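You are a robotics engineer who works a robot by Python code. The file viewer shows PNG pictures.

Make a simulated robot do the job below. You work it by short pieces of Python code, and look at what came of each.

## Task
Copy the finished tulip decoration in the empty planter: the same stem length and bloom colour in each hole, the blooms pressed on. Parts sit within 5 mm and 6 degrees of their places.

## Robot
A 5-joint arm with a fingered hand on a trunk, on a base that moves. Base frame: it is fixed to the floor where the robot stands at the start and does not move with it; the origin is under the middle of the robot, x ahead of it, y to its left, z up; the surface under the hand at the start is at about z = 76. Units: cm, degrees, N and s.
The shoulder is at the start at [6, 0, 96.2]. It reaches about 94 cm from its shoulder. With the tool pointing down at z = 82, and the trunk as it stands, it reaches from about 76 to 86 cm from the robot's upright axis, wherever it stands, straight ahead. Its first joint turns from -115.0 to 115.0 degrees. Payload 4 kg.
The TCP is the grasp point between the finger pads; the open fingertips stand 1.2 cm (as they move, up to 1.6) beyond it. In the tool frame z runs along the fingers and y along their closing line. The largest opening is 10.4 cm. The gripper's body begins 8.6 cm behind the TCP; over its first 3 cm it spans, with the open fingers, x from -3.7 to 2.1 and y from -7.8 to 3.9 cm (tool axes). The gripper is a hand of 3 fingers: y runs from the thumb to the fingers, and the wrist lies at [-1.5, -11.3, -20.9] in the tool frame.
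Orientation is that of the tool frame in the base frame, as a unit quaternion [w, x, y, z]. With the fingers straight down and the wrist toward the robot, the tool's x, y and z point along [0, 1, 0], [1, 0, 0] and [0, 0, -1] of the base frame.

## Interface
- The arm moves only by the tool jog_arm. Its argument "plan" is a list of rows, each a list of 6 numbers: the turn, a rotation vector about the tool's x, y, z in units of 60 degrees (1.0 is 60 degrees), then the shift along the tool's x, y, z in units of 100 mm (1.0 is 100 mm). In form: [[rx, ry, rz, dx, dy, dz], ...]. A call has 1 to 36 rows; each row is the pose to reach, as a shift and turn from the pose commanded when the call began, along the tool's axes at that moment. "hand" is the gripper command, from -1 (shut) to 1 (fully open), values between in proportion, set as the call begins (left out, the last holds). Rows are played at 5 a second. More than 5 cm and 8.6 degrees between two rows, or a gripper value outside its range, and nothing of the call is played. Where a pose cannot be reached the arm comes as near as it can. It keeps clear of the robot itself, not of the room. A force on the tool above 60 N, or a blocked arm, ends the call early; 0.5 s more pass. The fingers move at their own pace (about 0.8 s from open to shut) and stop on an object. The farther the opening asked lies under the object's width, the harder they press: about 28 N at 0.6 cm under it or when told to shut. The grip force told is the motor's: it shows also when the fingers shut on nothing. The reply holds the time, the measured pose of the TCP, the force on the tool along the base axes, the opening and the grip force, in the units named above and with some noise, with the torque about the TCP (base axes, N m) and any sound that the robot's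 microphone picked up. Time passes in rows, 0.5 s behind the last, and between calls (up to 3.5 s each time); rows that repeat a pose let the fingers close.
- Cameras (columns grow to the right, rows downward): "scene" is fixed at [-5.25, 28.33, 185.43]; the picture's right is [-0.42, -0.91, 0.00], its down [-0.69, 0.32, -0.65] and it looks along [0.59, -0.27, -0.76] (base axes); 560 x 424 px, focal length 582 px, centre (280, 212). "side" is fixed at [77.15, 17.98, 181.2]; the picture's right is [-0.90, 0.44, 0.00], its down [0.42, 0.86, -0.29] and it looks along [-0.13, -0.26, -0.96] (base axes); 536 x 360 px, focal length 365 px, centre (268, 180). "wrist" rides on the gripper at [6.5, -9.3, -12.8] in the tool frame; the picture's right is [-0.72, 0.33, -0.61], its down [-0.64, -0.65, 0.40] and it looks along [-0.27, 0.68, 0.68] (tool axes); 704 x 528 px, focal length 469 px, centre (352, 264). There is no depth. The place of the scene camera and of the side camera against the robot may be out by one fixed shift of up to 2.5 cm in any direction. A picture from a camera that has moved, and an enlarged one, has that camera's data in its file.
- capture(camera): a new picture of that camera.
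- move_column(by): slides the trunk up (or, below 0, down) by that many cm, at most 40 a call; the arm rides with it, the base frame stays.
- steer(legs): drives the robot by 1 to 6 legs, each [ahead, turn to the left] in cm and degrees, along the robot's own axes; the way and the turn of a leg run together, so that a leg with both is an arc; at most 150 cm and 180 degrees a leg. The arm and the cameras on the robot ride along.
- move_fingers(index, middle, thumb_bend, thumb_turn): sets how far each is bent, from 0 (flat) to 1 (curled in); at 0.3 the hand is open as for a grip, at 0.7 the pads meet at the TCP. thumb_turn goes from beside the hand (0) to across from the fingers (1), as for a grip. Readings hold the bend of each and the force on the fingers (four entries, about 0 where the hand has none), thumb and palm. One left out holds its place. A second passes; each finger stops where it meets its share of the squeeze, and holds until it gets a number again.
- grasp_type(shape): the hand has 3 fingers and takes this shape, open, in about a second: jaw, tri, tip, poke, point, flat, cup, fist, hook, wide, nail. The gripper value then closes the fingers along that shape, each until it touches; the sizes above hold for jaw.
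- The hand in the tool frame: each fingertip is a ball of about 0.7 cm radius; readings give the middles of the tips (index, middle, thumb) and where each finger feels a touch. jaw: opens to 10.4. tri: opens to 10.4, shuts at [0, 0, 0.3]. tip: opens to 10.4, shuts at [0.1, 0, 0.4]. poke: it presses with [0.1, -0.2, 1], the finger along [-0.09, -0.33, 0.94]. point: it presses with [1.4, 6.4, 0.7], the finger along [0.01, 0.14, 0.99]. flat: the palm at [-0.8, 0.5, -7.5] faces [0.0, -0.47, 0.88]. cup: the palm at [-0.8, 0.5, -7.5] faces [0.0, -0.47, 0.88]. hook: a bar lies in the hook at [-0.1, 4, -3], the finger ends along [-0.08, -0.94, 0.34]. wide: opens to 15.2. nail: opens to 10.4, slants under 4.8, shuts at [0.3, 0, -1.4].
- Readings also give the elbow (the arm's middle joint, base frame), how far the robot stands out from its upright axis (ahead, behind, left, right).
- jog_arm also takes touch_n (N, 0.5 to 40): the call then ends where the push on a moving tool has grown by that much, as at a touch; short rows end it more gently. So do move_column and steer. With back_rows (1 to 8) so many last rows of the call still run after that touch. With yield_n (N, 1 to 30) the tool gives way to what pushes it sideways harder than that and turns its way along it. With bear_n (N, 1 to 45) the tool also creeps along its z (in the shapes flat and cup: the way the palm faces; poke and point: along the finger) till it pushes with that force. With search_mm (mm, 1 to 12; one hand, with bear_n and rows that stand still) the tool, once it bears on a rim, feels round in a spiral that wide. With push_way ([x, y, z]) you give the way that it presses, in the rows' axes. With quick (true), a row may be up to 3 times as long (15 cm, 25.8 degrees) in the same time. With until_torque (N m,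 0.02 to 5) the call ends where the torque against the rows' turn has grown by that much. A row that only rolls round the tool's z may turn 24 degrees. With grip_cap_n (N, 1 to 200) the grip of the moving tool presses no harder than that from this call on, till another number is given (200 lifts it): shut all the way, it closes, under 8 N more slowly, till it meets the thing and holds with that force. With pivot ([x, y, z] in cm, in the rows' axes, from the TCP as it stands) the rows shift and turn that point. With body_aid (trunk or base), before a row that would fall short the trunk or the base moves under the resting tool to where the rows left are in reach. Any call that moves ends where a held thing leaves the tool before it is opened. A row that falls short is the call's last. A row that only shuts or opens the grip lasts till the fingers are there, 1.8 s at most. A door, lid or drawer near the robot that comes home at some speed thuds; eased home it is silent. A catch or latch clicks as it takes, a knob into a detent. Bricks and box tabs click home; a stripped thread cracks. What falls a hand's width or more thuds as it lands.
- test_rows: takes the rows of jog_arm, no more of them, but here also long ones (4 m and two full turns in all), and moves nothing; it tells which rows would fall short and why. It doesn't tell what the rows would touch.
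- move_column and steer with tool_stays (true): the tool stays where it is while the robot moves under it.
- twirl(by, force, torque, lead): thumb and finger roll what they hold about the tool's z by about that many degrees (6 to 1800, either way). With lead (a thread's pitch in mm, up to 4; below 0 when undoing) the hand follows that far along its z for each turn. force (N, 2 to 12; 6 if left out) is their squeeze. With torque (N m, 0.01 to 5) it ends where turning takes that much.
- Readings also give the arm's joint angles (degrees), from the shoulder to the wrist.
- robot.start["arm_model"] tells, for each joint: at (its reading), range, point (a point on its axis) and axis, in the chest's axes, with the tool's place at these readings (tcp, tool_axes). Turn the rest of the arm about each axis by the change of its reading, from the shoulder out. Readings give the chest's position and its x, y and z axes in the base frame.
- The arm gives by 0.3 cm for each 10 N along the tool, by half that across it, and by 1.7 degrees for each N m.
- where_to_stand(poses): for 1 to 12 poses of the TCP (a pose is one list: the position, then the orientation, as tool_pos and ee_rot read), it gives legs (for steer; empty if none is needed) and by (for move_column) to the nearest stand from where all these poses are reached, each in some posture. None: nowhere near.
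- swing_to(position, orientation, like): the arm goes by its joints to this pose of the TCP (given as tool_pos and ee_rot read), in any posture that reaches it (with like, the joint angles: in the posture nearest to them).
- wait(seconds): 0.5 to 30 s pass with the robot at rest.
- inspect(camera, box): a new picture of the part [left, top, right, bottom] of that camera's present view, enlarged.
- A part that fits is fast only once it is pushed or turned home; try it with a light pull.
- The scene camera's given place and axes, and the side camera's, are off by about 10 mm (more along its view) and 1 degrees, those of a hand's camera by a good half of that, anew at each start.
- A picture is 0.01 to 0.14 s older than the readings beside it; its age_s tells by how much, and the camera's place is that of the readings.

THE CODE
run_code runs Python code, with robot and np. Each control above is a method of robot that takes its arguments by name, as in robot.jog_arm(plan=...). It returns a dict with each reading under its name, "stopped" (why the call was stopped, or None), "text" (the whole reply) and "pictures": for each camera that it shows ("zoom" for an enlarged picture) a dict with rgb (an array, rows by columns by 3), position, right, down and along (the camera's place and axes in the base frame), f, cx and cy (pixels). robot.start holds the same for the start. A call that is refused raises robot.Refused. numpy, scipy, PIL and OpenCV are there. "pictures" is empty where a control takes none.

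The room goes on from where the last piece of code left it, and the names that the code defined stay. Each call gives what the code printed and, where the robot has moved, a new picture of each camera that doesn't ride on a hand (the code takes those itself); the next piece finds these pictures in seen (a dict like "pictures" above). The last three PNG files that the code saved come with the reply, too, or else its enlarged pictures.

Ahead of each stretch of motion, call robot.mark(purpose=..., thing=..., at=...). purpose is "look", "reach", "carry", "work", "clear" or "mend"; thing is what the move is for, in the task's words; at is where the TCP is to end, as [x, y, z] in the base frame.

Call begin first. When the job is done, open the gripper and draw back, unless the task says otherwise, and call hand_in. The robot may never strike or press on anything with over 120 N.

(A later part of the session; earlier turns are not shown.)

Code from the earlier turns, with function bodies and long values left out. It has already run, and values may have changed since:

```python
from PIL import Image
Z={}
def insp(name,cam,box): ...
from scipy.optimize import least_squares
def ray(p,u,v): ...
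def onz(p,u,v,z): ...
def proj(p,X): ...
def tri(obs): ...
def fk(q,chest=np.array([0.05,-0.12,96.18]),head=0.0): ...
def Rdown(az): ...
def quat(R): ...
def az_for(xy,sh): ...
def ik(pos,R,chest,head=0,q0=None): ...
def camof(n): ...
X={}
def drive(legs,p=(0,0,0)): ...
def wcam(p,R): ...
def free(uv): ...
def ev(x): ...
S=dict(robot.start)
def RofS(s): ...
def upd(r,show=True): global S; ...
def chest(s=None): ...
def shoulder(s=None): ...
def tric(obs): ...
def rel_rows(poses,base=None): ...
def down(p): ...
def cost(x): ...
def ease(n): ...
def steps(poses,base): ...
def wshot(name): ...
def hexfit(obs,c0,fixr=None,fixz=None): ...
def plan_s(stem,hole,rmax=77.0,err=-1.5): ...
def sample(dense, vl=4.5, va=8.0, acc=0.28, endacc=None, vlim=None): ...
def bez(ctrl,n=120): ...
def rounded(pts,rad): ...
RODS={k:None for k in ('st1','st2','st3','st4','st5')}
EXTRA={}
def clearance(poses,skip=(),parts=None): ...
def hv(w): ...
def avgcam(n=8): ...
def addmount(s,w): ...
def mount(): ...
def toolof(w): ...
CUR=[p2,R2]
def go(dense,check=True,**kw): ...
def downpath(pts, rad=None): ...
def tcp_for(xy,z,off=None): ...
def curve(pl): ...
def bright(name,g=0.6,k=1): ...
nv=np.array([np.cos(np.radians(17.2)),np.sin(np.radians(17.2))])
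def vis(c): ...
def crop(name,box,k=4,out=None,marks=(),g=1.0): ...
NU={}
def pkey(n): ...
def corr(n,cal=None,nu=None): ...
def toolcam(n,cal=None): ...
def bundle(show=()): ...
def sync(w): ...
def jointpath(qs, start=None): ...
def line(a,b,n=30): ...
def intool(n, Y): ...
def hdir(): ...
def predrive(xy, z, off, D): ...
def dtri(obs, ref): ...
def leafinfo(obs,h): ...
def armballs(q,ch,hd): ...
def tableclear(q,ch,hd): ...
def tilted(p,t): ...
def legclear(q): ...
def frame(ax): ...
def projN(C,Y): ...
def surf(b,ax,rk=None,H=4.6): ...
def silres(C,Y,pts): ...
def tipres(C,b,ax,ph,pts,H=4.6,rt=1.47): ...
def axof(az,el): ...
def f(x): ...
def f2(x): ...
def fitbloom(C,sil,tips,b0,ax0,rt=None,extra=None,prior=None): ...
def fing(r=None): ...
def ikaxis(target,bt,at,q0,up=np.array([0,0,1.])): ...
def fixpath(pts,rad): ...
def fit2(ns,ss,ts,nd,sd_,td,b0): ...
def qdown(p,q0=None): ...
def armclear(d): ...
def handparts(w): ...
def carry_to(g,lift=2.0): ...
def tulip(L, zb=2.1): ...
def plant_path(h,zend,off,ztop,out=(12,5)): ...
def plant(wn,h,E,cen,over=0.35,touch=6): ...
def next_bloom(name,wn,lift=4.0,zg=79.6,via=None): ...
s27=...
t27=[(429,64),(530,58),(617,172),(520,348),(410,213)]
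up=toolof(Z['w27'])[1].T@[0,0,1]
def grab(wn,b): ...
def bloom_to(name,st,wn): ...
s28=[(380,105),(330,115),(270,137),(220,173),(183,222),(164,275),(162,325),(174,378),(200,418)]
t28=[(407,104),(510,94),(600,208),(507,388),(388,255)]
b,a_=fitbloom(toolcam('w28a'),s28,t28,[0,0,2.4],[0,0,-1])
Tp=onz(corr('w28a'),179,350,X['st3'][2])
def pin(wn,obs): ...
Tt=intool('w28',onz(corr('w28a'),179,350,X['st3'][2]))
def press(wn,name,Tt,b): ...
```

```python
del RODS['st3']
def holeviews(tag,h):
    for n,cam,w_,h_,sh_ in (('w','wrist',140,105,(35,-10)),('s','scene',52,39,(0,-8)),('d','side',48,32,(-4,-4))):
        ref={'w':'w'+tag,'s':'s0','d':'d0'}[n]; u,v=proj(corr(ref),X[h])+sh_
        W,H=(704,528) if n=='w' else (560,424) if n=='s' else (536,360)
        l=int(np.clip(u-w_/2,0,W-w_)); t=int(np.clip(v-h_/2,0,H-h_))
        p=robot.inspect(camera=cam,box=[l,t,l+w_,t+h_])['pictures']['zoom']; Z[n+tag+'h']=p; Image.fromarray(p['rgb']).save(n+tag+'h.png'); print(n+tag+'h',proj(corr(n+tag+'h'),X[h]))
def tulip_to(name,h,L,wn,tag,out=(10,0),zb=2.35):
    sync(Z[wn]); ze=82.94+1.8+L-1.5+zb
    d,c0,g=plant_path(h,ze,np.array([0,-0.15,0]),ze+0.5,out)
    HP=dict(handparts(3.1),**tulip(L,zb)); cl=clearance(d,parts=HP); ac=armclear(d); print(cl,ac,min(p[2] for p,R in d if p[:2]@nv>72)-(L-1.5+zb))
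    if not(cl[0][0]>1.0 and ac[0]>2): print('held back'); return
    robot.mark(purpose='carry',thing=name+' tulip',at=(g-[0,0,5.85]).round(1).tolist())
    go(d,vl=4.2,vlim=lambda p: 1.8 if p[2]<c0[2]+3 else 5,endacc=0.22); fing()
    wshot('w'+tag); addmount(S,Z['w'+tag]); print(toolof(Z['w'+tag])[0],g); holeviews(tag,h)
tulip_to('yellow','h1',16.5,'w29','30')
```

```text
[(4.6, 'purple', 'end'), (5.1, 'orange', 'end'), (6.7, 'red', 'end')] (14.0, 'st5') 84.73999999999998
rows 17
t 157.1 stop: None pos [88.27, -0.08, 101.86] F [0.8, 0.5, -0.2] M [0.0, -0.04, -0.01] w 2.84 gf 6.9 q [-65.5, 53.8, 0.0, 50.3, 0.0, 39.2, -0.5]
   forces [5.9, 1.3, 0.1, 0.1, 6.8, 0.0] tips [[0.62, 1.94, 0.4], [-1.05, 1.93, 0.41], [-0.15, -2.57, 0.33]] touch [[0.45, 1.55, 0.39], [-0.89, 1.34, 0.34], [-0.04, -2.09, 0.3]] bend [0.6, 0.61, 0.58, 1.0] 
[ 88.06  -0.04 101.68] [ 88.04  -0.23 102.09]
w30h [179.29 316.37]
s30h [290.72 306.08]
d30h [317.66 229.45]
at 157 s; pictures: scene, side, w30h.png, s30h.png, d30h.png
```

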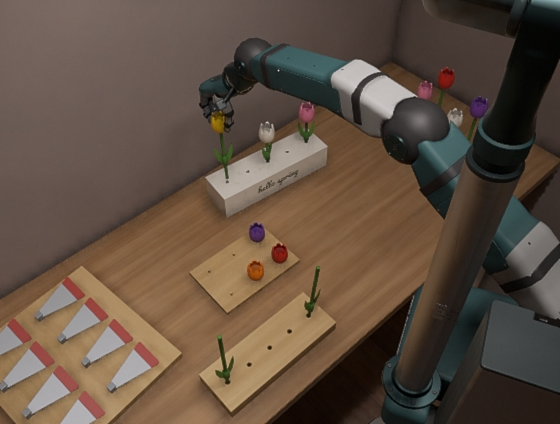

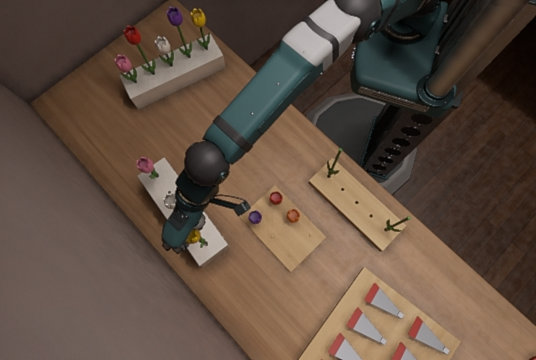

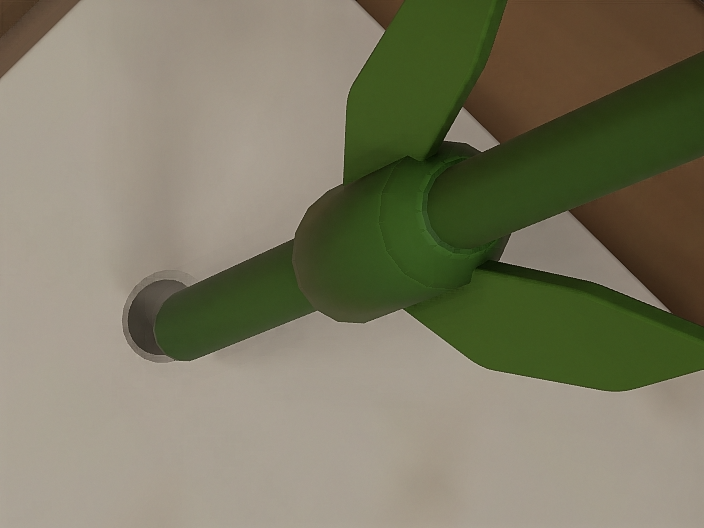

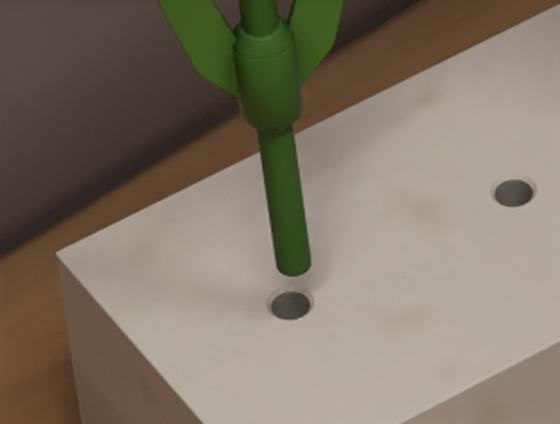

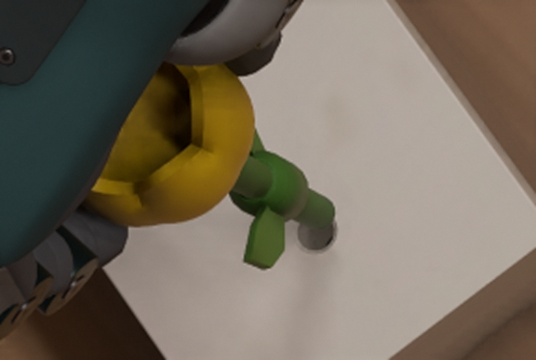

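```python
E,e=dtri([('w30h',(188,322),(166,316)),('s30h',(293.5,264),(290.5,304)),('d30h',(320,213),(317.5,233))],X['h1'])
pin('w30',[('h1','w30h',(166,316))]); print(E,e,E-X['h1'],intool('w30',E))
if max(e)<0.1 and np.linalg.norm((E-X['h1'])[:2])<1.2:
    plant('w30','h1',E,(-0.03,-0.2))
    wshot('w31'); addmount(S,Z['w31']); print(toolof(Z['w31'])[0]); insp('s31a','scene',[190,105,300,200])
```

```text
pin [ 0.08 -0.08  0.04 -0.03 -0.03 -0.01] [0.2 0. ]
[87.49 -0.33 84.62] [0.04, 0.01, 0.04] [-0.41 -0.05  1.68] [ 0.12 -0.57 17.11]
rows 13
t 158.8 stop: stopped in row 6: the force on the tool changed by as much as was asked; the commanded pose now lies on the row's line, as far along as the tool got pos [88.58, 0.08, 100.05] F [-0.1, 0.0, 0.0] M [-0.01, -0.01, 0.03] w 2.78 gf 7.0 q [-65.5, 55.3, 0.0, 50.4, 0.0, 37.2, 0.1]
   forces [6.0, 1.2, 0.1, 0.0, 6.7, 0.1] tips [[0.62, 1.94, 0.4], [-1.05, 1.93, 0.41], [-0.07, -2.56, 0.23]] touch [[0.56, 1.62, 0.52], [-0.95, 1.42, 0.5], [-0.1, -2.02, 0.24]] bend [0.6, 0.61, 0.57, 1.0] 
[ 88.42   0.04 100.28]
s31a (424, 560, 3) {'position': array([ -5.25,  28.33, 185.43]), 'right': array([-0.42, -0.91,  0.  ]), 'down': array([-0.69,  0.32, -0.65]), 'along': array([ 0.59, -0.27, -0.76]), 'f': 2599.6, 'cx': 436.2, 'cy': 477.6, 'age_s': 0.038}
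at 159 s; pictures: scene, side, w31.png, s31a.png
```

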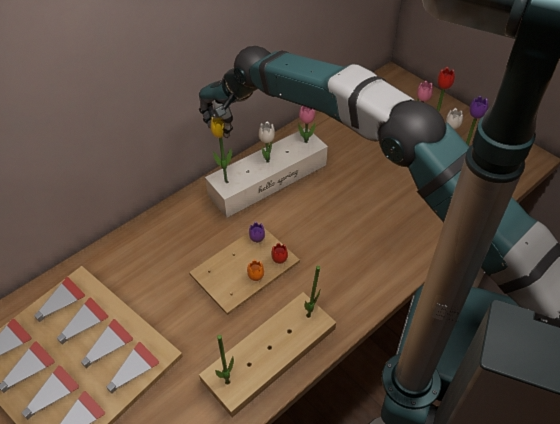

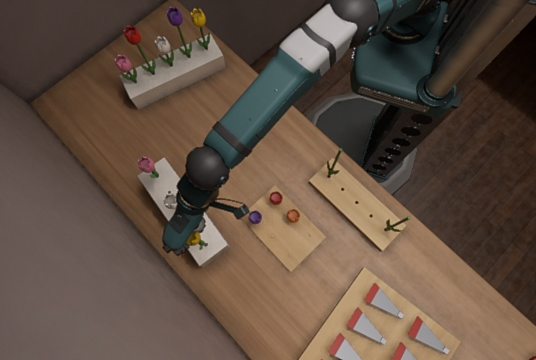

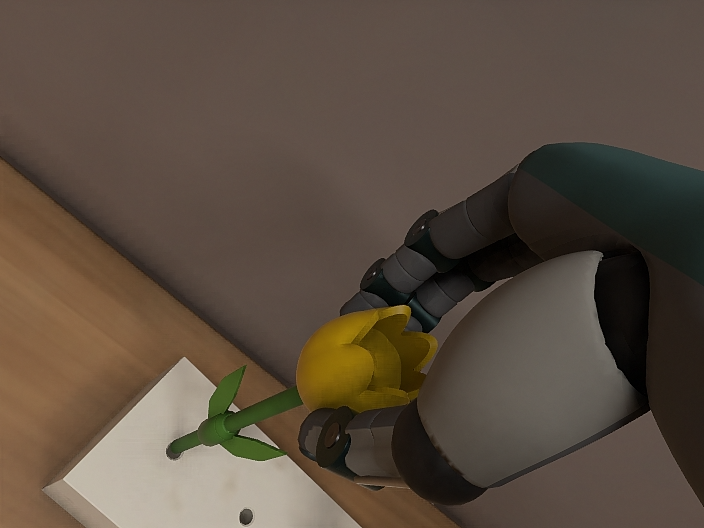

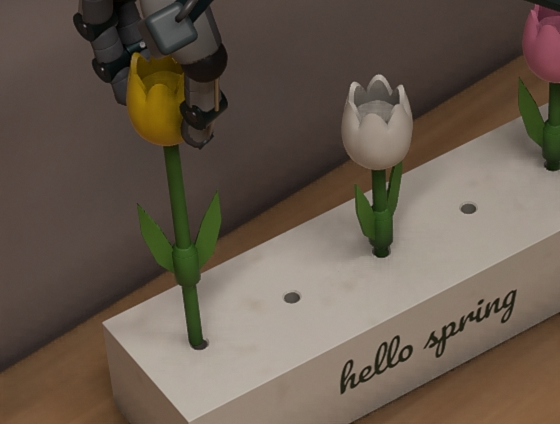

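```python
holeviews('31','h1')
```

```text
w31h [179.71 314.63]
s31h [290.72 306.08]
d31h [317.66 229.45]
at 159 s; pictures: w31h.png, s31h.png, d31h.png
```

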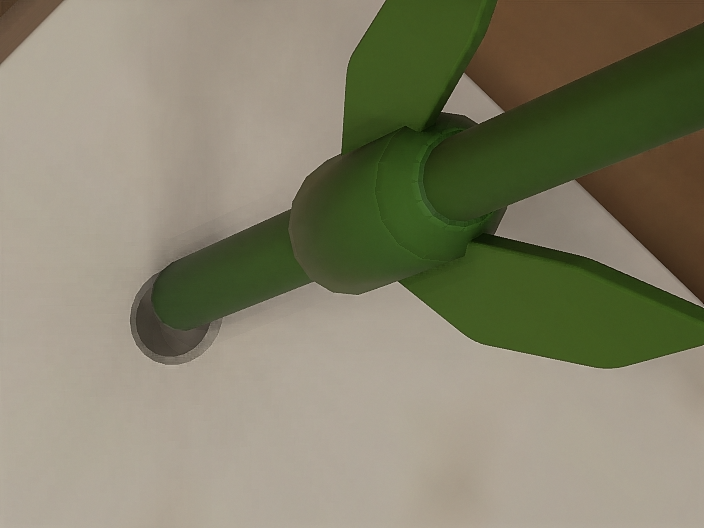

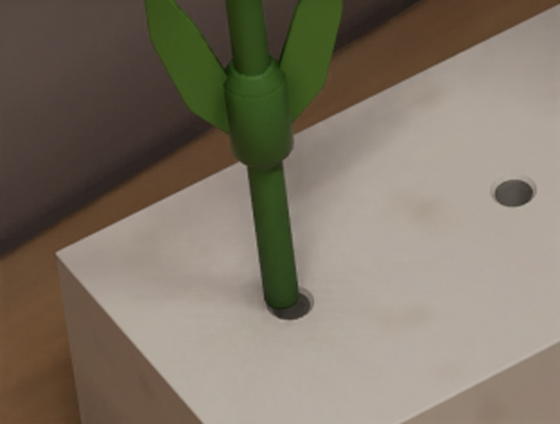

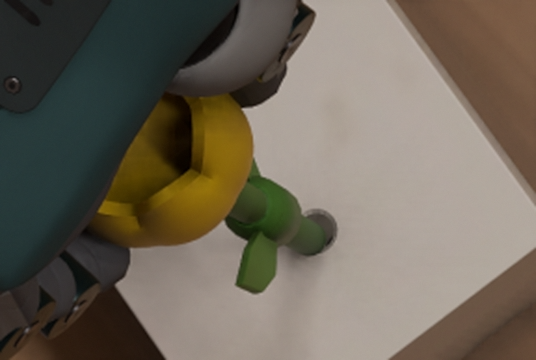

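```python
E,e=dtri([('w31h',(186,291),(176,319)),('s31h',(281,297),(290.5,304)),('d31h',(309,238),(317,232))],X['h1'])
pin('w31',[('h1','w31h',(176,319))]); print(E,e,E-X['h1'],intool('w31',E))
def finepath(pts,rad):
    # shift only: the present tilt is kept, the hand yaws with the arm
    pl=rounded([CUR[0]]+list(pts),rad); e=down(CUR[0])[1].T@CUR[1]
    return [(p,down(p)[1]@e) for p in pl]
sync(Z['w31']); c0=CUR[0].copy(); dl=X['h1']-E; Et=intool('w31',E); st=CUR[1]@np.r_[Et[:2]-np.array([-0.03,-0.2]),0]; L_=np.r_[dl[:2],0]; print(st)
d=finepath([c0+L_*0.6+[0,0,0.2],c0+L_+[0,0,0.1],c0+L_+[0,0,-0.8],c0+L_+st+[0,0,-2.8],c0+L_+st+[0,0,dl[2]-4.35]],[0.05,0.05,0.3,0.3])
go(d,vl=0.5,acc=1,touch_n=6,vlim=lambda p: 0.2 if p[2]>c0[2]-0.2 else 1); fing()
wshot('w32'); addmount(S,Z['w32']); print(toolof(Z['w32'])[0]); insp('s32a','scene',[190,105,300,200])
```

```text
pin [ 0.04  0.01  0.01  0.   -0.02  0.  ] [ 0.1 -0.1]
[88.13 -0.15 83.03] [0.06, 0.01, 0.07] [0.22 0.13 0.09] [-0.11 -0.42 17.27]
[-0.19 -0.15 -0.  ]
rows 13
t 162.1 stop: None pos [88.19, -0.36, 95.97] F [0.3, 0.3, 3.9] M [0.04, -0.01, -0.02] w 2.85 gf 6.5 q [-65.3, 56.4, 0.0, 55.3, 0.0, 31.1, -0.1]
   forces [5.5, 1.7, 0.0, 0.0, 6.4, 0.1] tips [[0.62, 1.94, 0.4], [-1.05, 1.93, 0.41], [-0.07, -2.56, 0.23]] touch [[0.42, 1.61, 0.41], [-0.91, 1.38, 0.5], [-0.08, -2.05, 0.28]] bend [0.6, 0.61, 0.57, 1.0] 
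[88.09 -0.38 96.01]
s32a (424, 560, 3) {'position': array([ -5.25,  28.33, 185.43]), 'right': array([-0.42, -0.91,  0.  ]), 'down': array([-0.69,  0.32, -0.65]), 'along': array([ 0.59, -0.27, -0.76]), 'f': 2599.6, 'cx': 436.2, 'cy': 477.6, 'age_s': 0.023}
at 162 s; pictures: scene, side, w32.png, s32a.png
```

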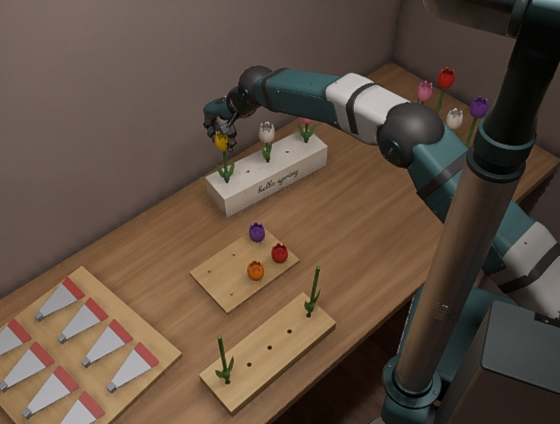

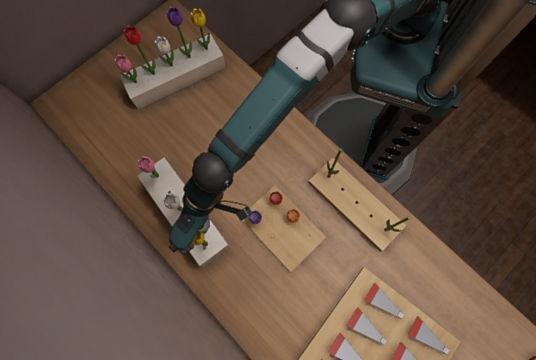

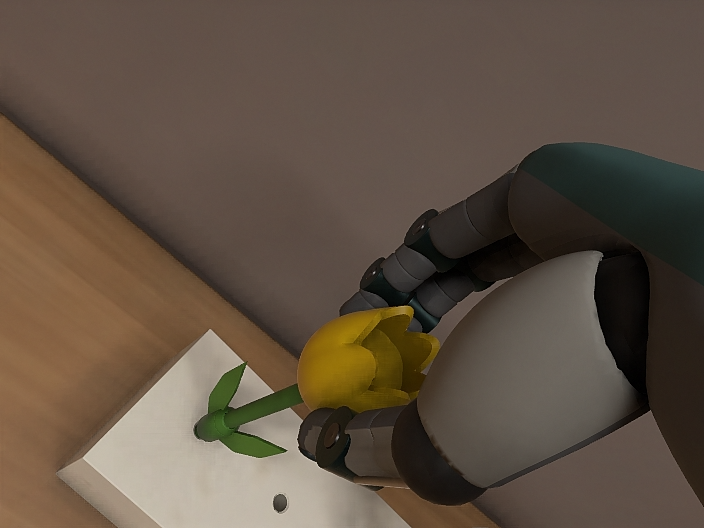

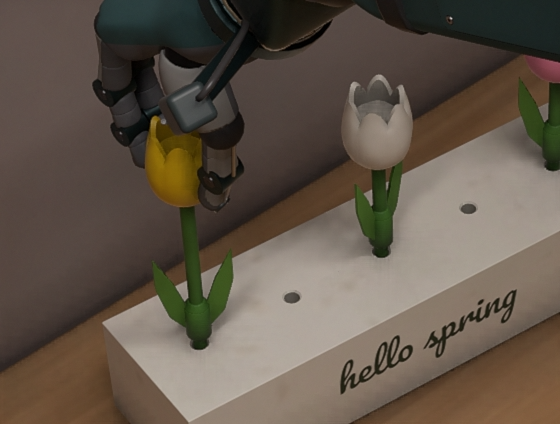

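```python
EXTRA['T1']=(X['h1'][:2],98.5,1.9)
def release_and_reach(prev,name,wn,wnew):
    d,c0,g=next_bloom(name,wn,lift=4.5,zg=79.7); HP=handparts(5.6)
    c2=clearance(d,parts=HP); c1=clearance(d[14:],parts=HP); ac=armclear(d); print(c1,c2,ac)
    if not(c1[0][0]>0.55 and c2[0][0]>0.2 and ac[0]>2): print('held back'); return
    robot.mark(purpose='clear',thing=prev+' tulip',at=(c0+[0,0,4.5]).round(1).tolist())
    upd(robot.jog_arm(plan=[[0]*6],hand=hv(5.6)))
    robot.mark(purpose='reach',thing=name+' bloom',at=g.round(1).tolist())
    go(d,vlim=lambda p: 2.5 if np.linalg.norm(p-g)<4.5 or np.linalg.norm(p-c0)<3 else 5); wshot(wnew); addmount(S,Z[wnew]); print(toolof(Z[wnew])[0],g)
    insp(wnew+'a','wrist',[240,280,460,445])
release_and_reach('yellow','purple','w32','w33')
```

```text
[(0.7, 'purple', 'thumb1'), (1.0, 'red', 'thumb15'), (1.7, 'T1', 'thumb1')] [(0.6, 'T1', 'thumb1'), (0.7, 'purple', 'thumb1'), (1.0, 'red', 'thumb15')] (9.3, 'st5')
t 163.8 stop: None pos [88.2, -0.34, 95.93] F [-0.3, -0.1, 0.0] M [-0.03, -0.01, 0.0] w 5.47 gf 0.0 q [-65.3, 56.5, 0.0, 55.1, 0.0, 31.4, -0.1]
rows 13
t 166.9 stop: None pos [73.3, -1.73, 79.58] F [-0.6, -0.2, -0.1] M [0.03, 0.05, 0.0] w 5.47 gf 0.0 q [-68.5, 51.6, 0.0, 97.4, 0.0, -5.7, -0.1]
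[73.27 -1.98 79.6 ] [73.19 -1.69 79.7 ]
w33a (528, 704, 3) {'position': array([62.22,  0.55, 92.45]), 'right': array([ 0.57, -0.54,  0.61]), 'down': array([-0.37, -0.84, -0.4 ]), 'along': array([ 0.73,  0.01, -0.68]), 'f': 1502.1, 'cx': 358.4, 'cy': -51.2, 'age_s': 0.035}
at 167 s; pictures: scene, side, w33.png, w33a.png
```

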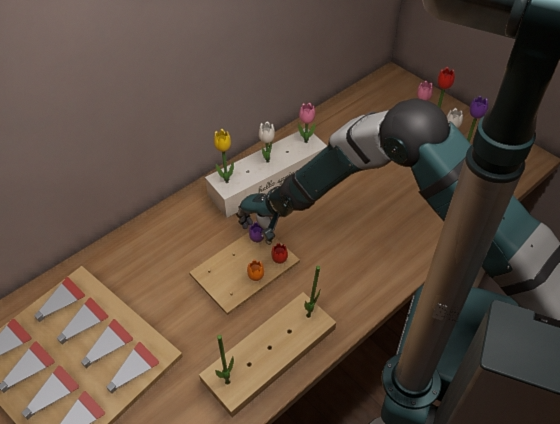

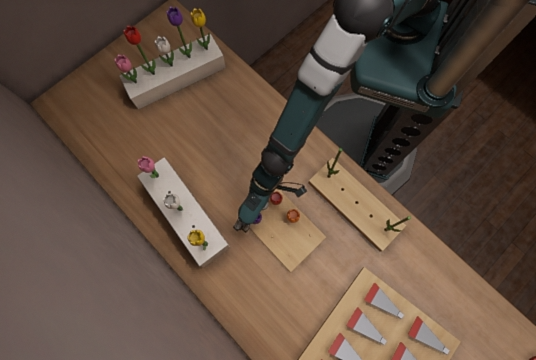

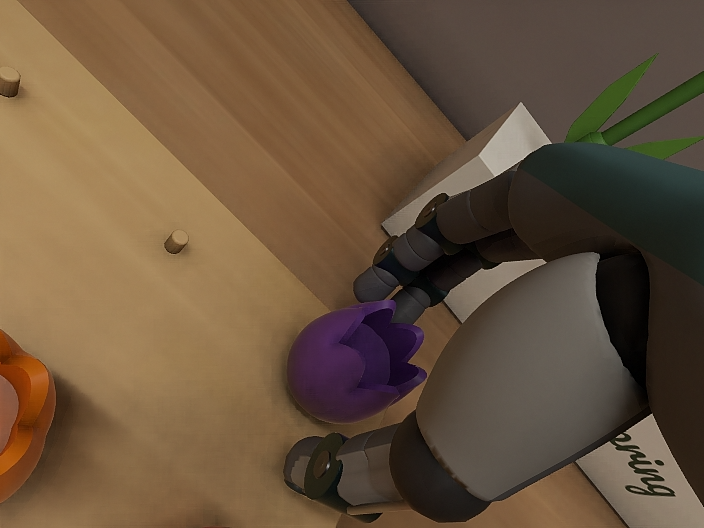

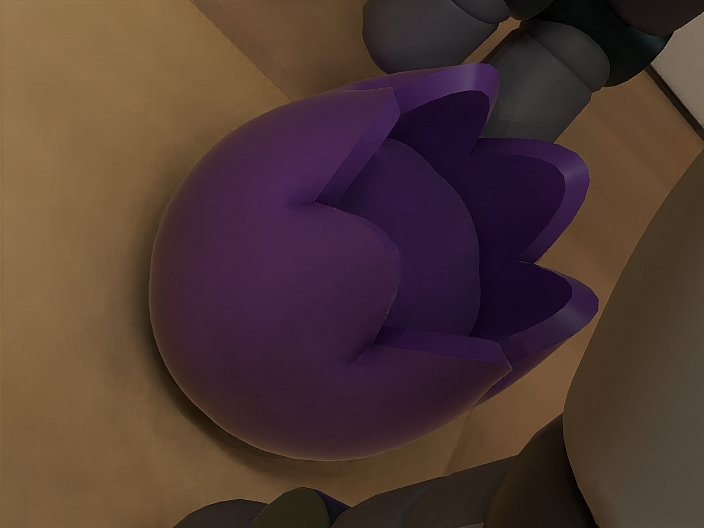

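```python
s33=[(330,93),(280,108),(230,133),(188,175),(160,230),(149,290),(157,345),(182,393),(225,432),(275,454),(330,461),(385,452),(440,428)]; t33=[(392,89),(490,67),(585,163),(598,303),(510,368),(388,250)]
up=toolof(Z['w33'])[1].T@[0,0,1]
b,a_=fitbloom(toolcam('w33a'),s33,t33,[0,0,2.3],[0,0,-1],extra=lambda b,a,ph:(a-up)*300)
del EXTRA['purple']
print(robot.test_rows(plan=rel_rows([down(np.r_[X['st1'][:2],z]) for z in (104,97.5,107)]))['text'])
if grab('w33',b): bloom_to('purple','st1','w34')
```

```text
bottom [ 0.29 -0.14  2.37] axis [-0. -0. -1.] centre [ 0.28 -0.14  0.27] rms 1.1 sd [0.02 0.03 0.05] [0.18 0.18]
every row is in reach
fingertips at the last pose, as now bent (base frame): [[43.4, 21.2, 106.7], [44.8, 20.3, 106.7], [40.2, 14.8, 106.8]]
shift [ 0.34  0.06 -0.08]
t 168.6 stop: None pos [73.11, -1.34, 79.8] F [-0.1, 0.1, -0.3] M [-0.02, -0.02, -0.01] w 2.84 gf 7.0 q [-68.8, 51.5, 0.0, 97.3, 0.0, -5.6, 0.2]
   forces [4.8, 2.2, 0.0, 0.0, 7.1, 0.0] tips [[0.59, 2.15, 0.35], [-1.08, 2.13, 0.41], [-0.03, -2.43, 0.25]] touch [[0.65, 1.69, 0.45], [-1.0, 1.6, 0.35], [0.09, -1.92, 0.33]] bend [0.58, 0.59, 0.58, 1.0] 
[(1.7, 'red', 'thumb2'), (5.5, 'orange', 'thumb2'), (7.6, 'T1', 'fing2m')] [(1.1, 'st1', 'bloom'), (1.7, 'red', 'thumb2'), (5.5, 'orange', 'thumb2')] (9.3, 'st5')
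rows 17
t 172.5 stop: None pos [42.31, 18.09, 100.9] F [-1.3, 0.1, -0.3] M [-0.01, -0.01, -0.01] w 2.84 gf 6.6 q [-104.8, 13.1, 0.0, 119.4, 0.0, 10.5, 0.0]
   forces [5.3, 2.0, 0.0, 0.0, 7.5, 0.1] tips [[0.63, 2.12, 0.33], [-1.1, 2.09, 0.45], [-0.03, -2.43, 0.25]] touch [[0.55, 1.71, 0.45], [-0.92, 1.54, 0.4], [0.06, -1.94, 0.28]] bend [0.59, 0.6, 0.58, 1.0] 
[ 42.26  18.13 100.92] [ 42.28  18.09 100.87]
w34a (528, 704, 3) {'position': array([ 31.85,  13.58, 113.75]), 'right': array([ 0.78, -0.1 ,  0.61]), 'down': array([ 0.2 , -0.89, -0.4 ]), 'along': array([ 0.59,  0.44, -0.68]), 'f': 1502.1, 'cx': 358.4, 'cy': -51.2, 'age_s': 0.041}
at 172 s; pictures: scene, side, w34.png, w34a.png
```

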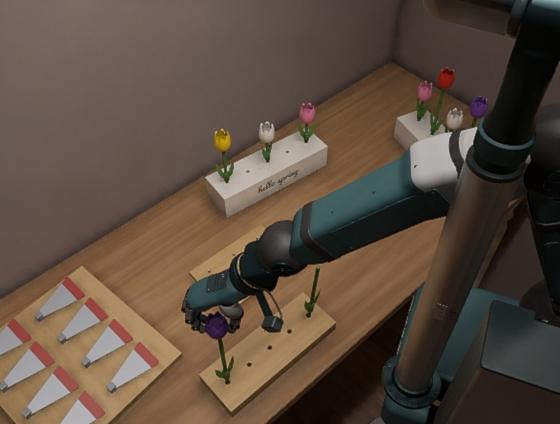

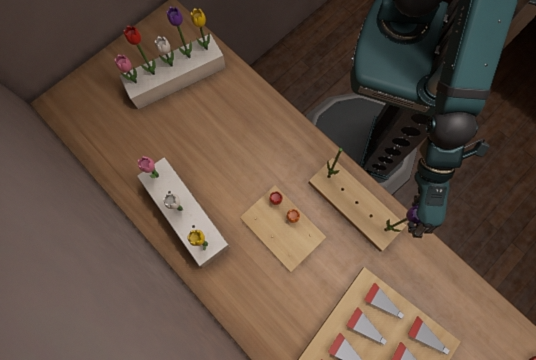

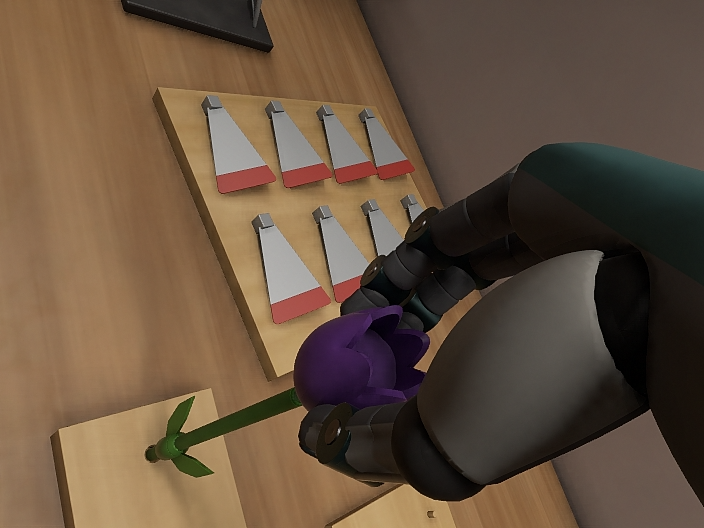

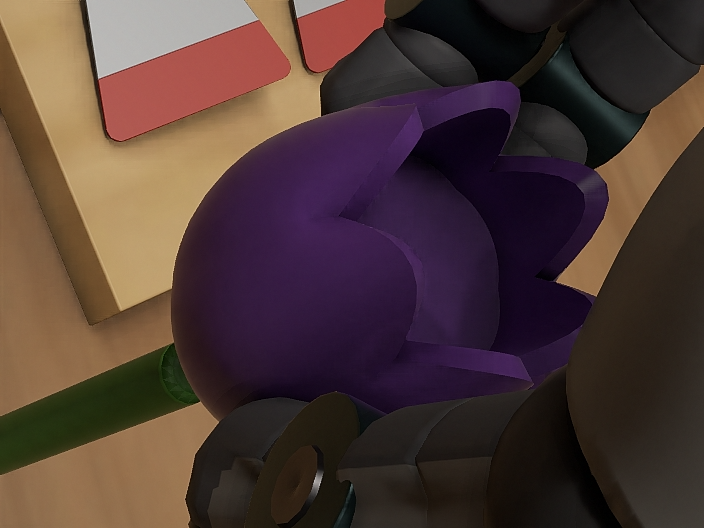

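```python
s34=[(350,109),(300,124),(250,151),(208,192),(182,240),(171,295),(176,350),(193,392),(212,417)]; t34=[(416,105),(513,84),(604,183),(529,385),(407,262)]
b,a_=fitbloom(toolcam('w34a'),s34,t34,[0,0,2.4],[0,0,-1])
pin('w34',[('r_bl','w34',(211.5,388.5)),('r_fl','w34',(58,430)),('sh1','w34',(152,453.5)),('t_fl','w34',(328,524))][:3])
Tt=intool('w34',onz(corr('w34a'),183,372,X['st1'][2])); print(Tt,intool('w34',X['st1']))
def press(wn,name,Tt,b,lean=np.zeros(3)):
    sync(Z[wn]); c0=CUR[0].copy(); sft=np.r_[(Tt-b)[:2],0]; print('shift',sft,'gap',Tt[2]-b[2]); assert np.linalg.norm(sft)<0.7
    o=CUR[1]@sft; gap=Tt[2]-b[2]
    pts=[c0+o+[0,0,-gap/2],c0+o+[0,0,-gap-0.6],c0+o+lean+[0,0,-gap-1.2],c0+o+lean+[0,0,-gap-1.9]]
    d=finepath(pts,[0.25,0.2,0.2])
    robot.mark(purpose='work',thing=name+' bloom',at=d[-1][0].round(1).tolist())
    go(d,vl=0.4,acc=1,touch_n=6); fing()
press('w34','purple',Tt,b)
wshot('w35'); addmount(S,Z['w35']); insp('w35a','wrist',[240,280,460,445])
```

```text
bottom [-0.01 -0.16  2.38] axis [-0.01  0.01 -1.  ] centre [-0.02 -0.13  0.28] rms 0.98 sd [0.03 0.07 0.12] [0.74 0.76]
pin [ 0.01  0.02  0.05  0.   -0.01  0.05] [-1.1 -0.4 -0.9  0.3  2.  -0. ]
[-0.03 -0.31  3.85] [-0.09 -0.26  3.85]
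shift [-0.02 -0.15  0.  ] gap 1.4758157276047017
would fall short: row 4, 5, 6, 7, 8, 9 (row 4: the arm would meet the robot's body; short by 0.6 cm and 0.0 degrees; the last pose is in reach with the trunk moved by -15.0 cm; with body_aid the robot looks for a place from which the rows are in reach)
fingertips at the last pose, as now bent (base frame): [[42.7, 20.2, 97.2], [44.1, 19.3, 97.1], [40.8, 16.0, 97.2]]
Traceback (most recent call last):
  File "code98", line 13, in <module>
    press('w34','purple',Tt,b)
    ~~~~~^^^^^^^^^^^^^^^^^^^^^
  File "code98", line 12, in press
    go(d,vl=0.4,acc=1,touch_n=6); fing()
    ~~^^^^^^^^^^^^^^^^^^^^^^^^^^
  File "code24", line 10, in go
    if 'every row is in reach' not in t: print(t); raise RuntimeError('short')
                                                   ^^^^^^^^^^^^^^^^^^^^^^^^^^^
RuntimeError: short
at 172 s; pictures: scene, side
```

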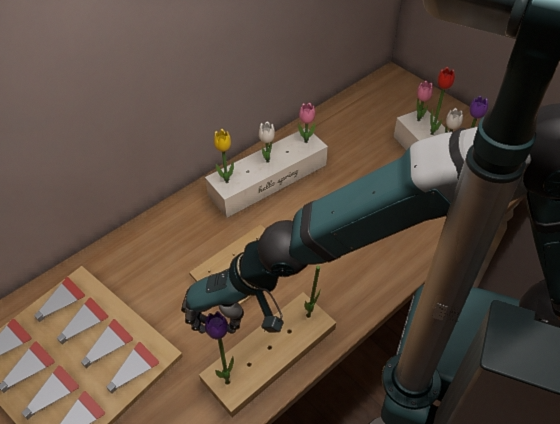

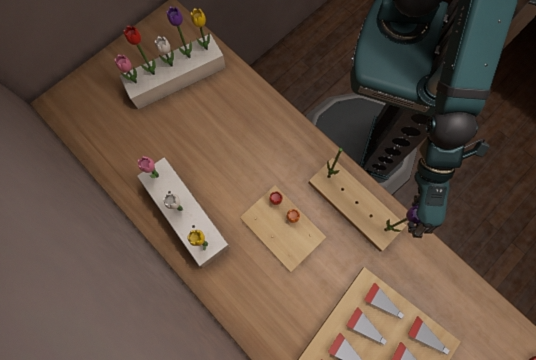

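```python
c0=CUR[0].copy(); o=CUR[1]@np.array([-0.04,-0.14,0])
d=finepath([c0+o*0.5+[0,0,-0.2],c0+o+[0,0,-0.4]],[0.05])
go(d,vl=0.5,acc=1)
upd(robot.move_column(by=-2.9,touch_n=6)); fing()
wshot('w35'); addmount(S,Z['w35']); insp('w35a','wrist',[240,280,460,445]); print(toolof(Z['w35'])[0],chest())
```

```text
rows 2
t 173.2 stop: None pos [42.11, 18.07, 100.54] F [-0.7, -0.3, 0.2] M [0.0, -0.02, 0.02] w 2.84 gf 6.4 q [-104.9, 13.3, 0.0, 119.9, 0.0, 9.8, 0.1]
t 175.5 stop: None pos [42.28, 18.05, 97.94] F [0.8, 0.9, 4.7] M [0.04, 0.0, -0.01] w 3.14 gf 6.7 q [-104.8, 13.3, 0.0, 120.0, 0.0, 9.7, 0.0]
   forces [5.7, 3.1, 0.1, 0.0, 8.1, 0.0] tips [[0.63, 2.12, 0.33], [-1.1, 2.09, 0.45], [0.11, -2.45, 0.32]] touch [[0.5, 1.75, 0.34], [-0.89, 1.5, 0.38], [0.2, -1.96, 0.22]] bend [0.59, 0.6, 0.56, 1.0] snap
w35a (528, 704, 3) {'position': array([ 31.73,  13.65, 110.64]), 'right': array([ 0.78, -0.1 ,  0.61]), 'down': array([ 0.2 , -0.89, -0.41]), 'along': array([ 0.59,  0.44, -0.68]), 'f': 1502.1, 'cx': 358.4, 'cy': -51.2, 'age_s': 0.053}
[42.16 18.22 97.83] (array([ 12.51, -21.88, 108.13]), np.float64(-46.519479381949196))
at 176 s; pictures: scene, side, w35.png, w35a.png
```

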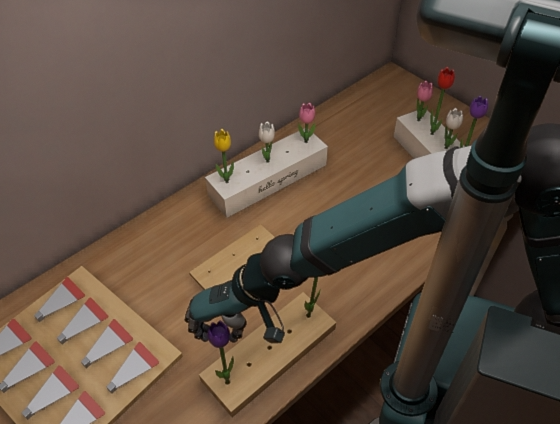

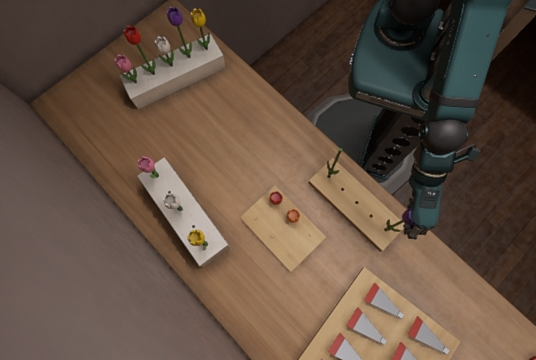

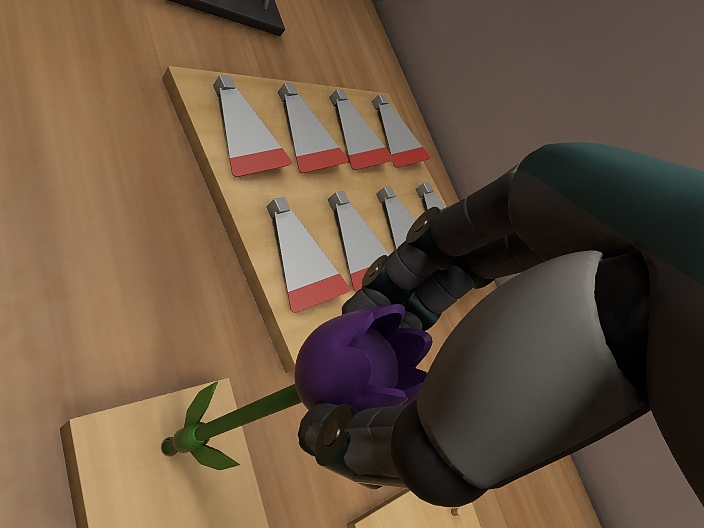

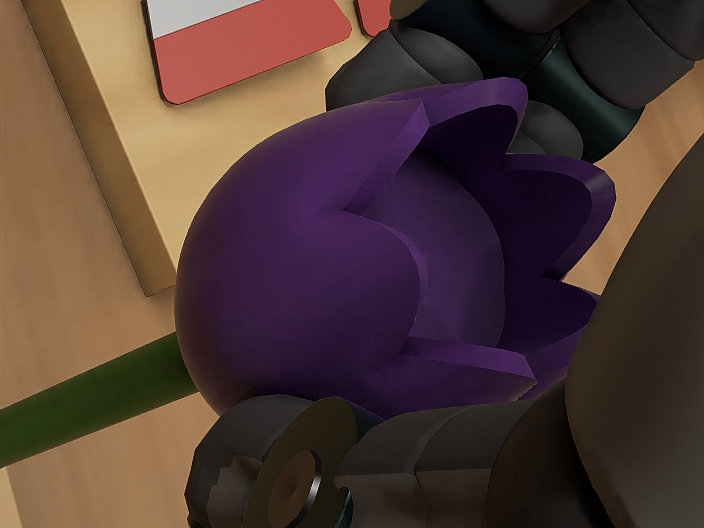

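```python
del RODS['st1']
tulip_to('purple','h2',20.5,'w35','36',out=(10,-5),zb=2.3)
```

```text
[(1.8, 'T1', 'leaves'), (1.9, 'T3', 'leaves'), (5.0, 'orange', 'end')] (20.7, 'st5') 84.74
rows 19
t 179.8 stop: None pos [89.14, -6.3, 105.44] F [0.6, 0.1, 0.0] M [0.06, -0.01, 0.0] w 3.13 gf 6.4 q [-60.7, 49.8, 0.0, 47.3, 0.0, 46.3, -0.3]
   forces [5.5, 2.7, 0.0, 0.0, 7.5, 0.0] tips [[0.63, 2.12, 0.33], [-1.02, 2.01, 0.4], [0.11, -2.45, 0.32]] touch [[0.5, 1.71, 0.26], [-0.88, 1.51, 0.26], [0.09, -1.93, 0.16]] bend [0.59, 0.6, 0.57, 1.0] 
[ 89.14  -6.39 105.58] [ 89.15  -6.16 106.04]
w36h [179.17 316.14]
s36h [288.17 300.61]
d36h [320.39 230.35]
at 180 s; pictures: scene, side, w36h.png, s36h.png, d36h.png
```

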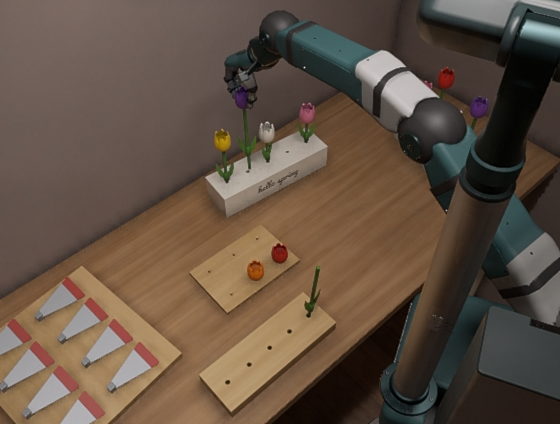

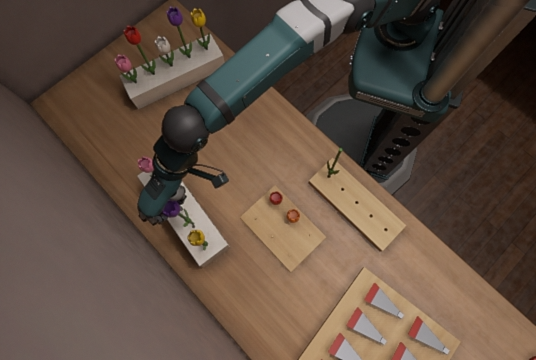

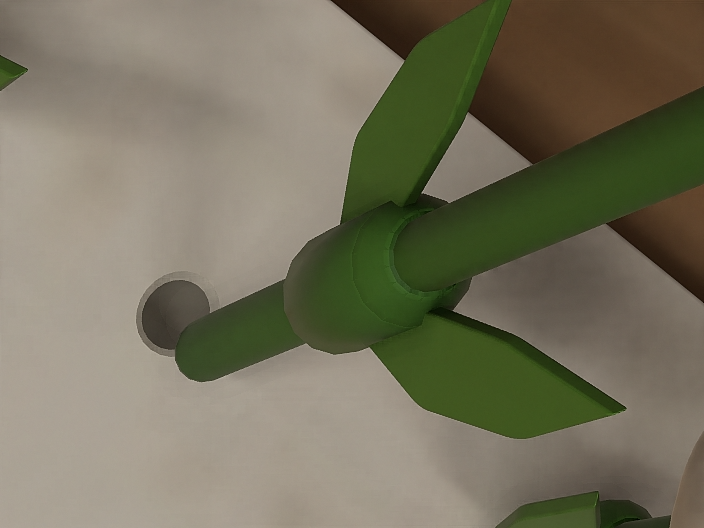

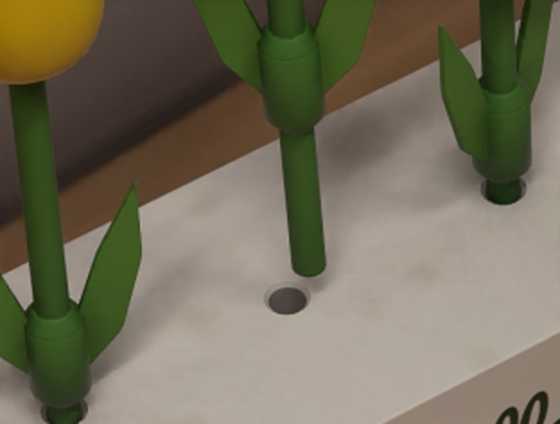

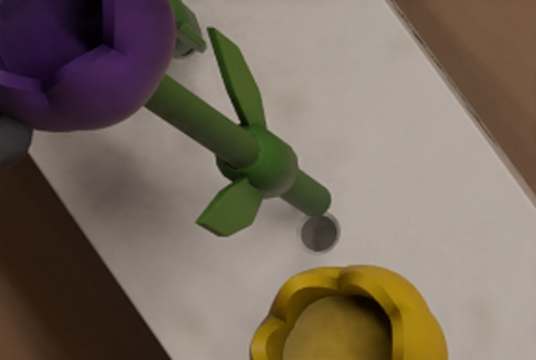

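```python
def plant(wn,h,E,cen,over=0.3,touch=6):
    sync(Z[wn]); c0=CUR[0].copy(); dl=X[h]-E; Et=intool(wn,E); st=CUR[1]@np.r_[Et[:2]-np.array(cen),0]; L=np.r_[dl[:2],0]
    pts=[c0+L+[0,0,min(dl[2]+0.8,-0.3)],c0+L+[0,0,dl[2]-0.7],c0+L+st+[0,0,dl[2]-2.8],c0+L+st+[0,0,dl[2]-4.05-over]]
    d=finepath(pts,[0.15,0.4,0.4]); r=go(d,vl=0.5,acc=1,touch_n=touch,vlim=lambda p: 0.3 if p[2]>c0[2]+dl[2]-0.2 else 1); fing(); return r
E,e=dtri([('w36h',(206,348),(178,313.5)),('s36h',(309,265),(287.5,298.5)),('d36h',(316.5,201.5),(320.5,232))],X['h2'])
pin('w36',[('h2','w36h',(178,313.5))]); print(E,e,E-X['h2'],intool('w36',E))
if max(e)<0.1 and np.linalg.norm((E-X['h2'])[:2])<1.3:
    plant('w36','h2',E,(-0.03,-0.15))
    wshot('w37'); addmount(S,Z['w37']); print(toolof(Z['w37'])[0]); insp('s37a','scene',[190,90,310,200])
```

```text
pin [-0.01 -0.03  0.   -0.01  0.   -0.  ] [0.  0.1]
[88.65 -6.63 84.15] [0.01, 0.02, 0.02] [-0.35 -0.44  1.21] [-0.02 -0.37 21.43]
rows 15
t 183.3 stop: None pos [89.17, -5.94, 100.32] F [0.5, 0.0, 2.7] M [0.03, -0.03, 0.03] w 3.14 gf 6.9 q [-61.0, 51.4, 0.0, 52.9, 0.0, 38.9, 0.0]
   forces [5.3, 2.6, 0.1, 0.1, 7.6, 0.0] tips [[0.63, 2.12, 0.33], [-1.02, 2.01, 0.4], [0.11, -2.45, 0.32]] touch [[0.5, 1.71, 0.33], [-0.97, 1.48, 0.37], [0.07, -1.9, 0.25]] bend [0.59, 0.6, 0.57, 1.0] 
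[ 89.22  -5.75 100.41]
s37a (424, 560, 3) {'position': array([ -5.25,  28.33, 185.43]), 'right': array([-0.42, -0.91,  0.  ]), 'down': array([-0.69,  0.32, -0.65]), 'along': array([ 0.59, -0.27, -0.76]), 'f': 2245.1, 'cx': 395.6, 'cy': 470.3, 'age_s': 0.042}
at 183 s; pictures: scene, side, w37.png, s37a.png
```

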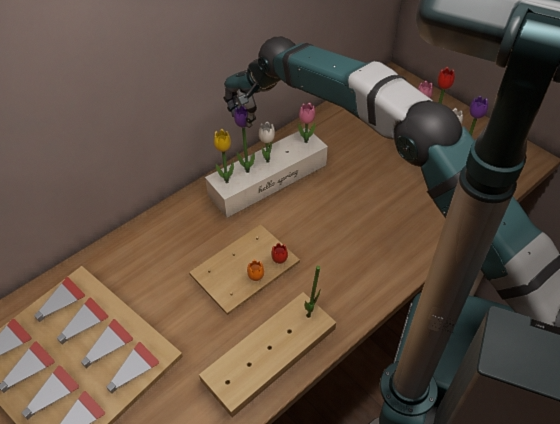

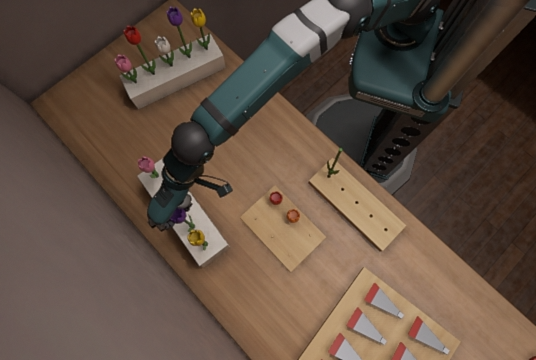

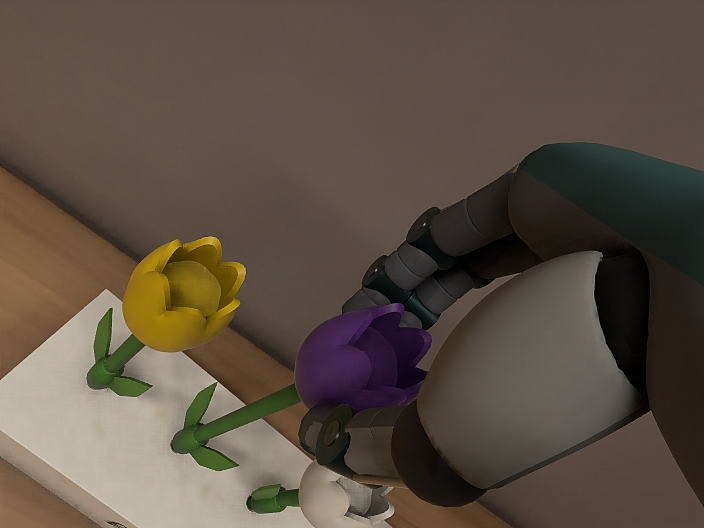

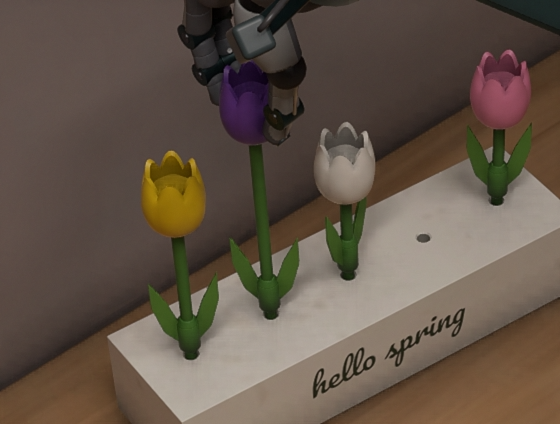

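```python
insp('s37b','scene',[280,258,350,325]); insp('d37b','side',[308,140,368,185])
```

```text
s37b (424, 560, 3) {'position': array([ -5.25,  28.33, 185.43]), 'right': array([-0.42, -0.91,  0.  ]), 'down': array([-0.69,  0.32, -0.65]), 'along': array([ 0.59, -0.27, -0.76]), 'f': 3686.0, 'cx': 58.5, 'cy': -291.1, 'age_s': 0.042}
d37b (360, 536, 3) {'position': array([ 77.15,  17.98, 181.2 ]), 'right': array([-0.9 ,  0.44,  0.  ]), 'down': array([ 0.42,  0.86, -0.29]), 'along': array([-0.13, -0.26, -0.96]), 'f': 2921.4, 'cx': -292.0, 'cy': 320.0, 'age_s': 0.027}
at 183 s; pictures: s37b.png, d37b.png
```

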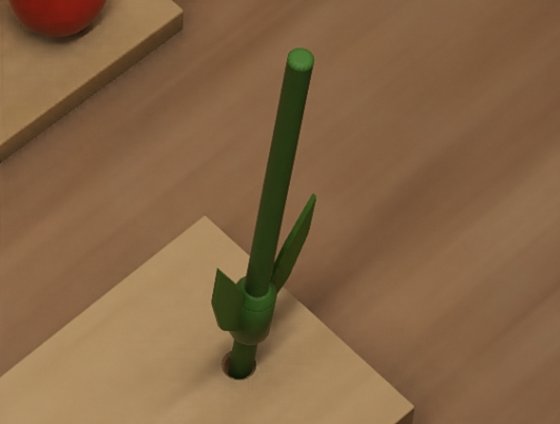

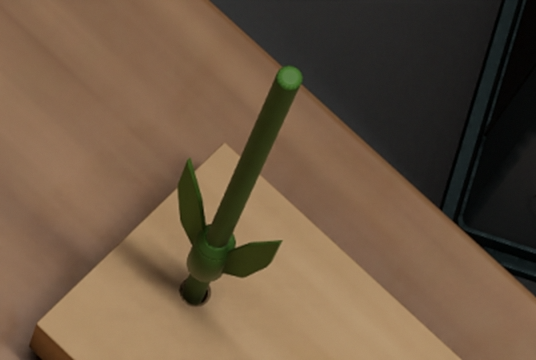

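```python
X['st5'],e=tric([('s37b',300.5,58),('d37b',289.5,77)]); print(X['st5'],e,X['st5']-X['sh5'],tric([('s37b',239,365),('d37b',195.5,291)]))
EXTRA['T2']=(X['h2'][:2],102.6,1.9)
print(qdown(np.r_[X['st5'][:2],97.7]),qdown(np.r_[X['st5'][:2],101]),qdown(np.r_[X['sh5'][:2],106]))
release_and_reach('purple','red','w37','w38')
```

```text
[47.82 -3.78 97.1 ] [0.01, 0.01] [-0.76 -1.06 18.01] (array([48.56, -2.73, 79.11]), [0.01, 0.01])
[-80.    -5.66   0.   143.25   0.     5.42  -0.01] [-80.   -10.11   0.   140.8    0.    12.32  -0.01] [-80.68 -13.01   0.   134.12   0.    21.89  -0.01]
[(0.7, 'red', 'thumb1'), (1.9, 'T2', 'thumb1'), (3.7, 'st5', 'cam')] [(0.6, 'T2', 'thumb1'), (0.7, 'red', 'thumb1'), (3.7, 'T1', 'fing')] (4.4, 'st5')
t 184.5 stop: None pos [89.2, -5.89, 100.38] F [-0.9, 1.2, -1.0] M [-0.02, -0.01, 0.02] w 5.5 gf 0.1 q [-61.0, 51.5, 0.0, 52.9, 0.0, 38.9, 0.0]
rows 15
t 187.8 stop: None pos [65.47, -3.98, 79.37] F [0.0, -0.9, -0.3] M [0.0, -0.01, 0.01] w 5.53 gf 0.1 q [-69.4, 40.8, 0.0, 115.9, 0.0, -13.7, -0.2]
[65.55 -4.08 79.33] [65.49 -3.95 79.7 ]
w38a (528, 704, 3) {'position': array([54.42, -1.76, 92.16]), 'right': array([ 0.58, -0.53,  0.61]), 'down': array([-0.35, -0.85, -0.4 ]), 'along': array([ 0.73,  0.02, -0.68]), 'f': 1502.1, 'cx': 358.4, 'cy': -51.2, 'age_s': 0.051}
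at 188 s; pictures: scene, side, w38.png, w38a.png
```

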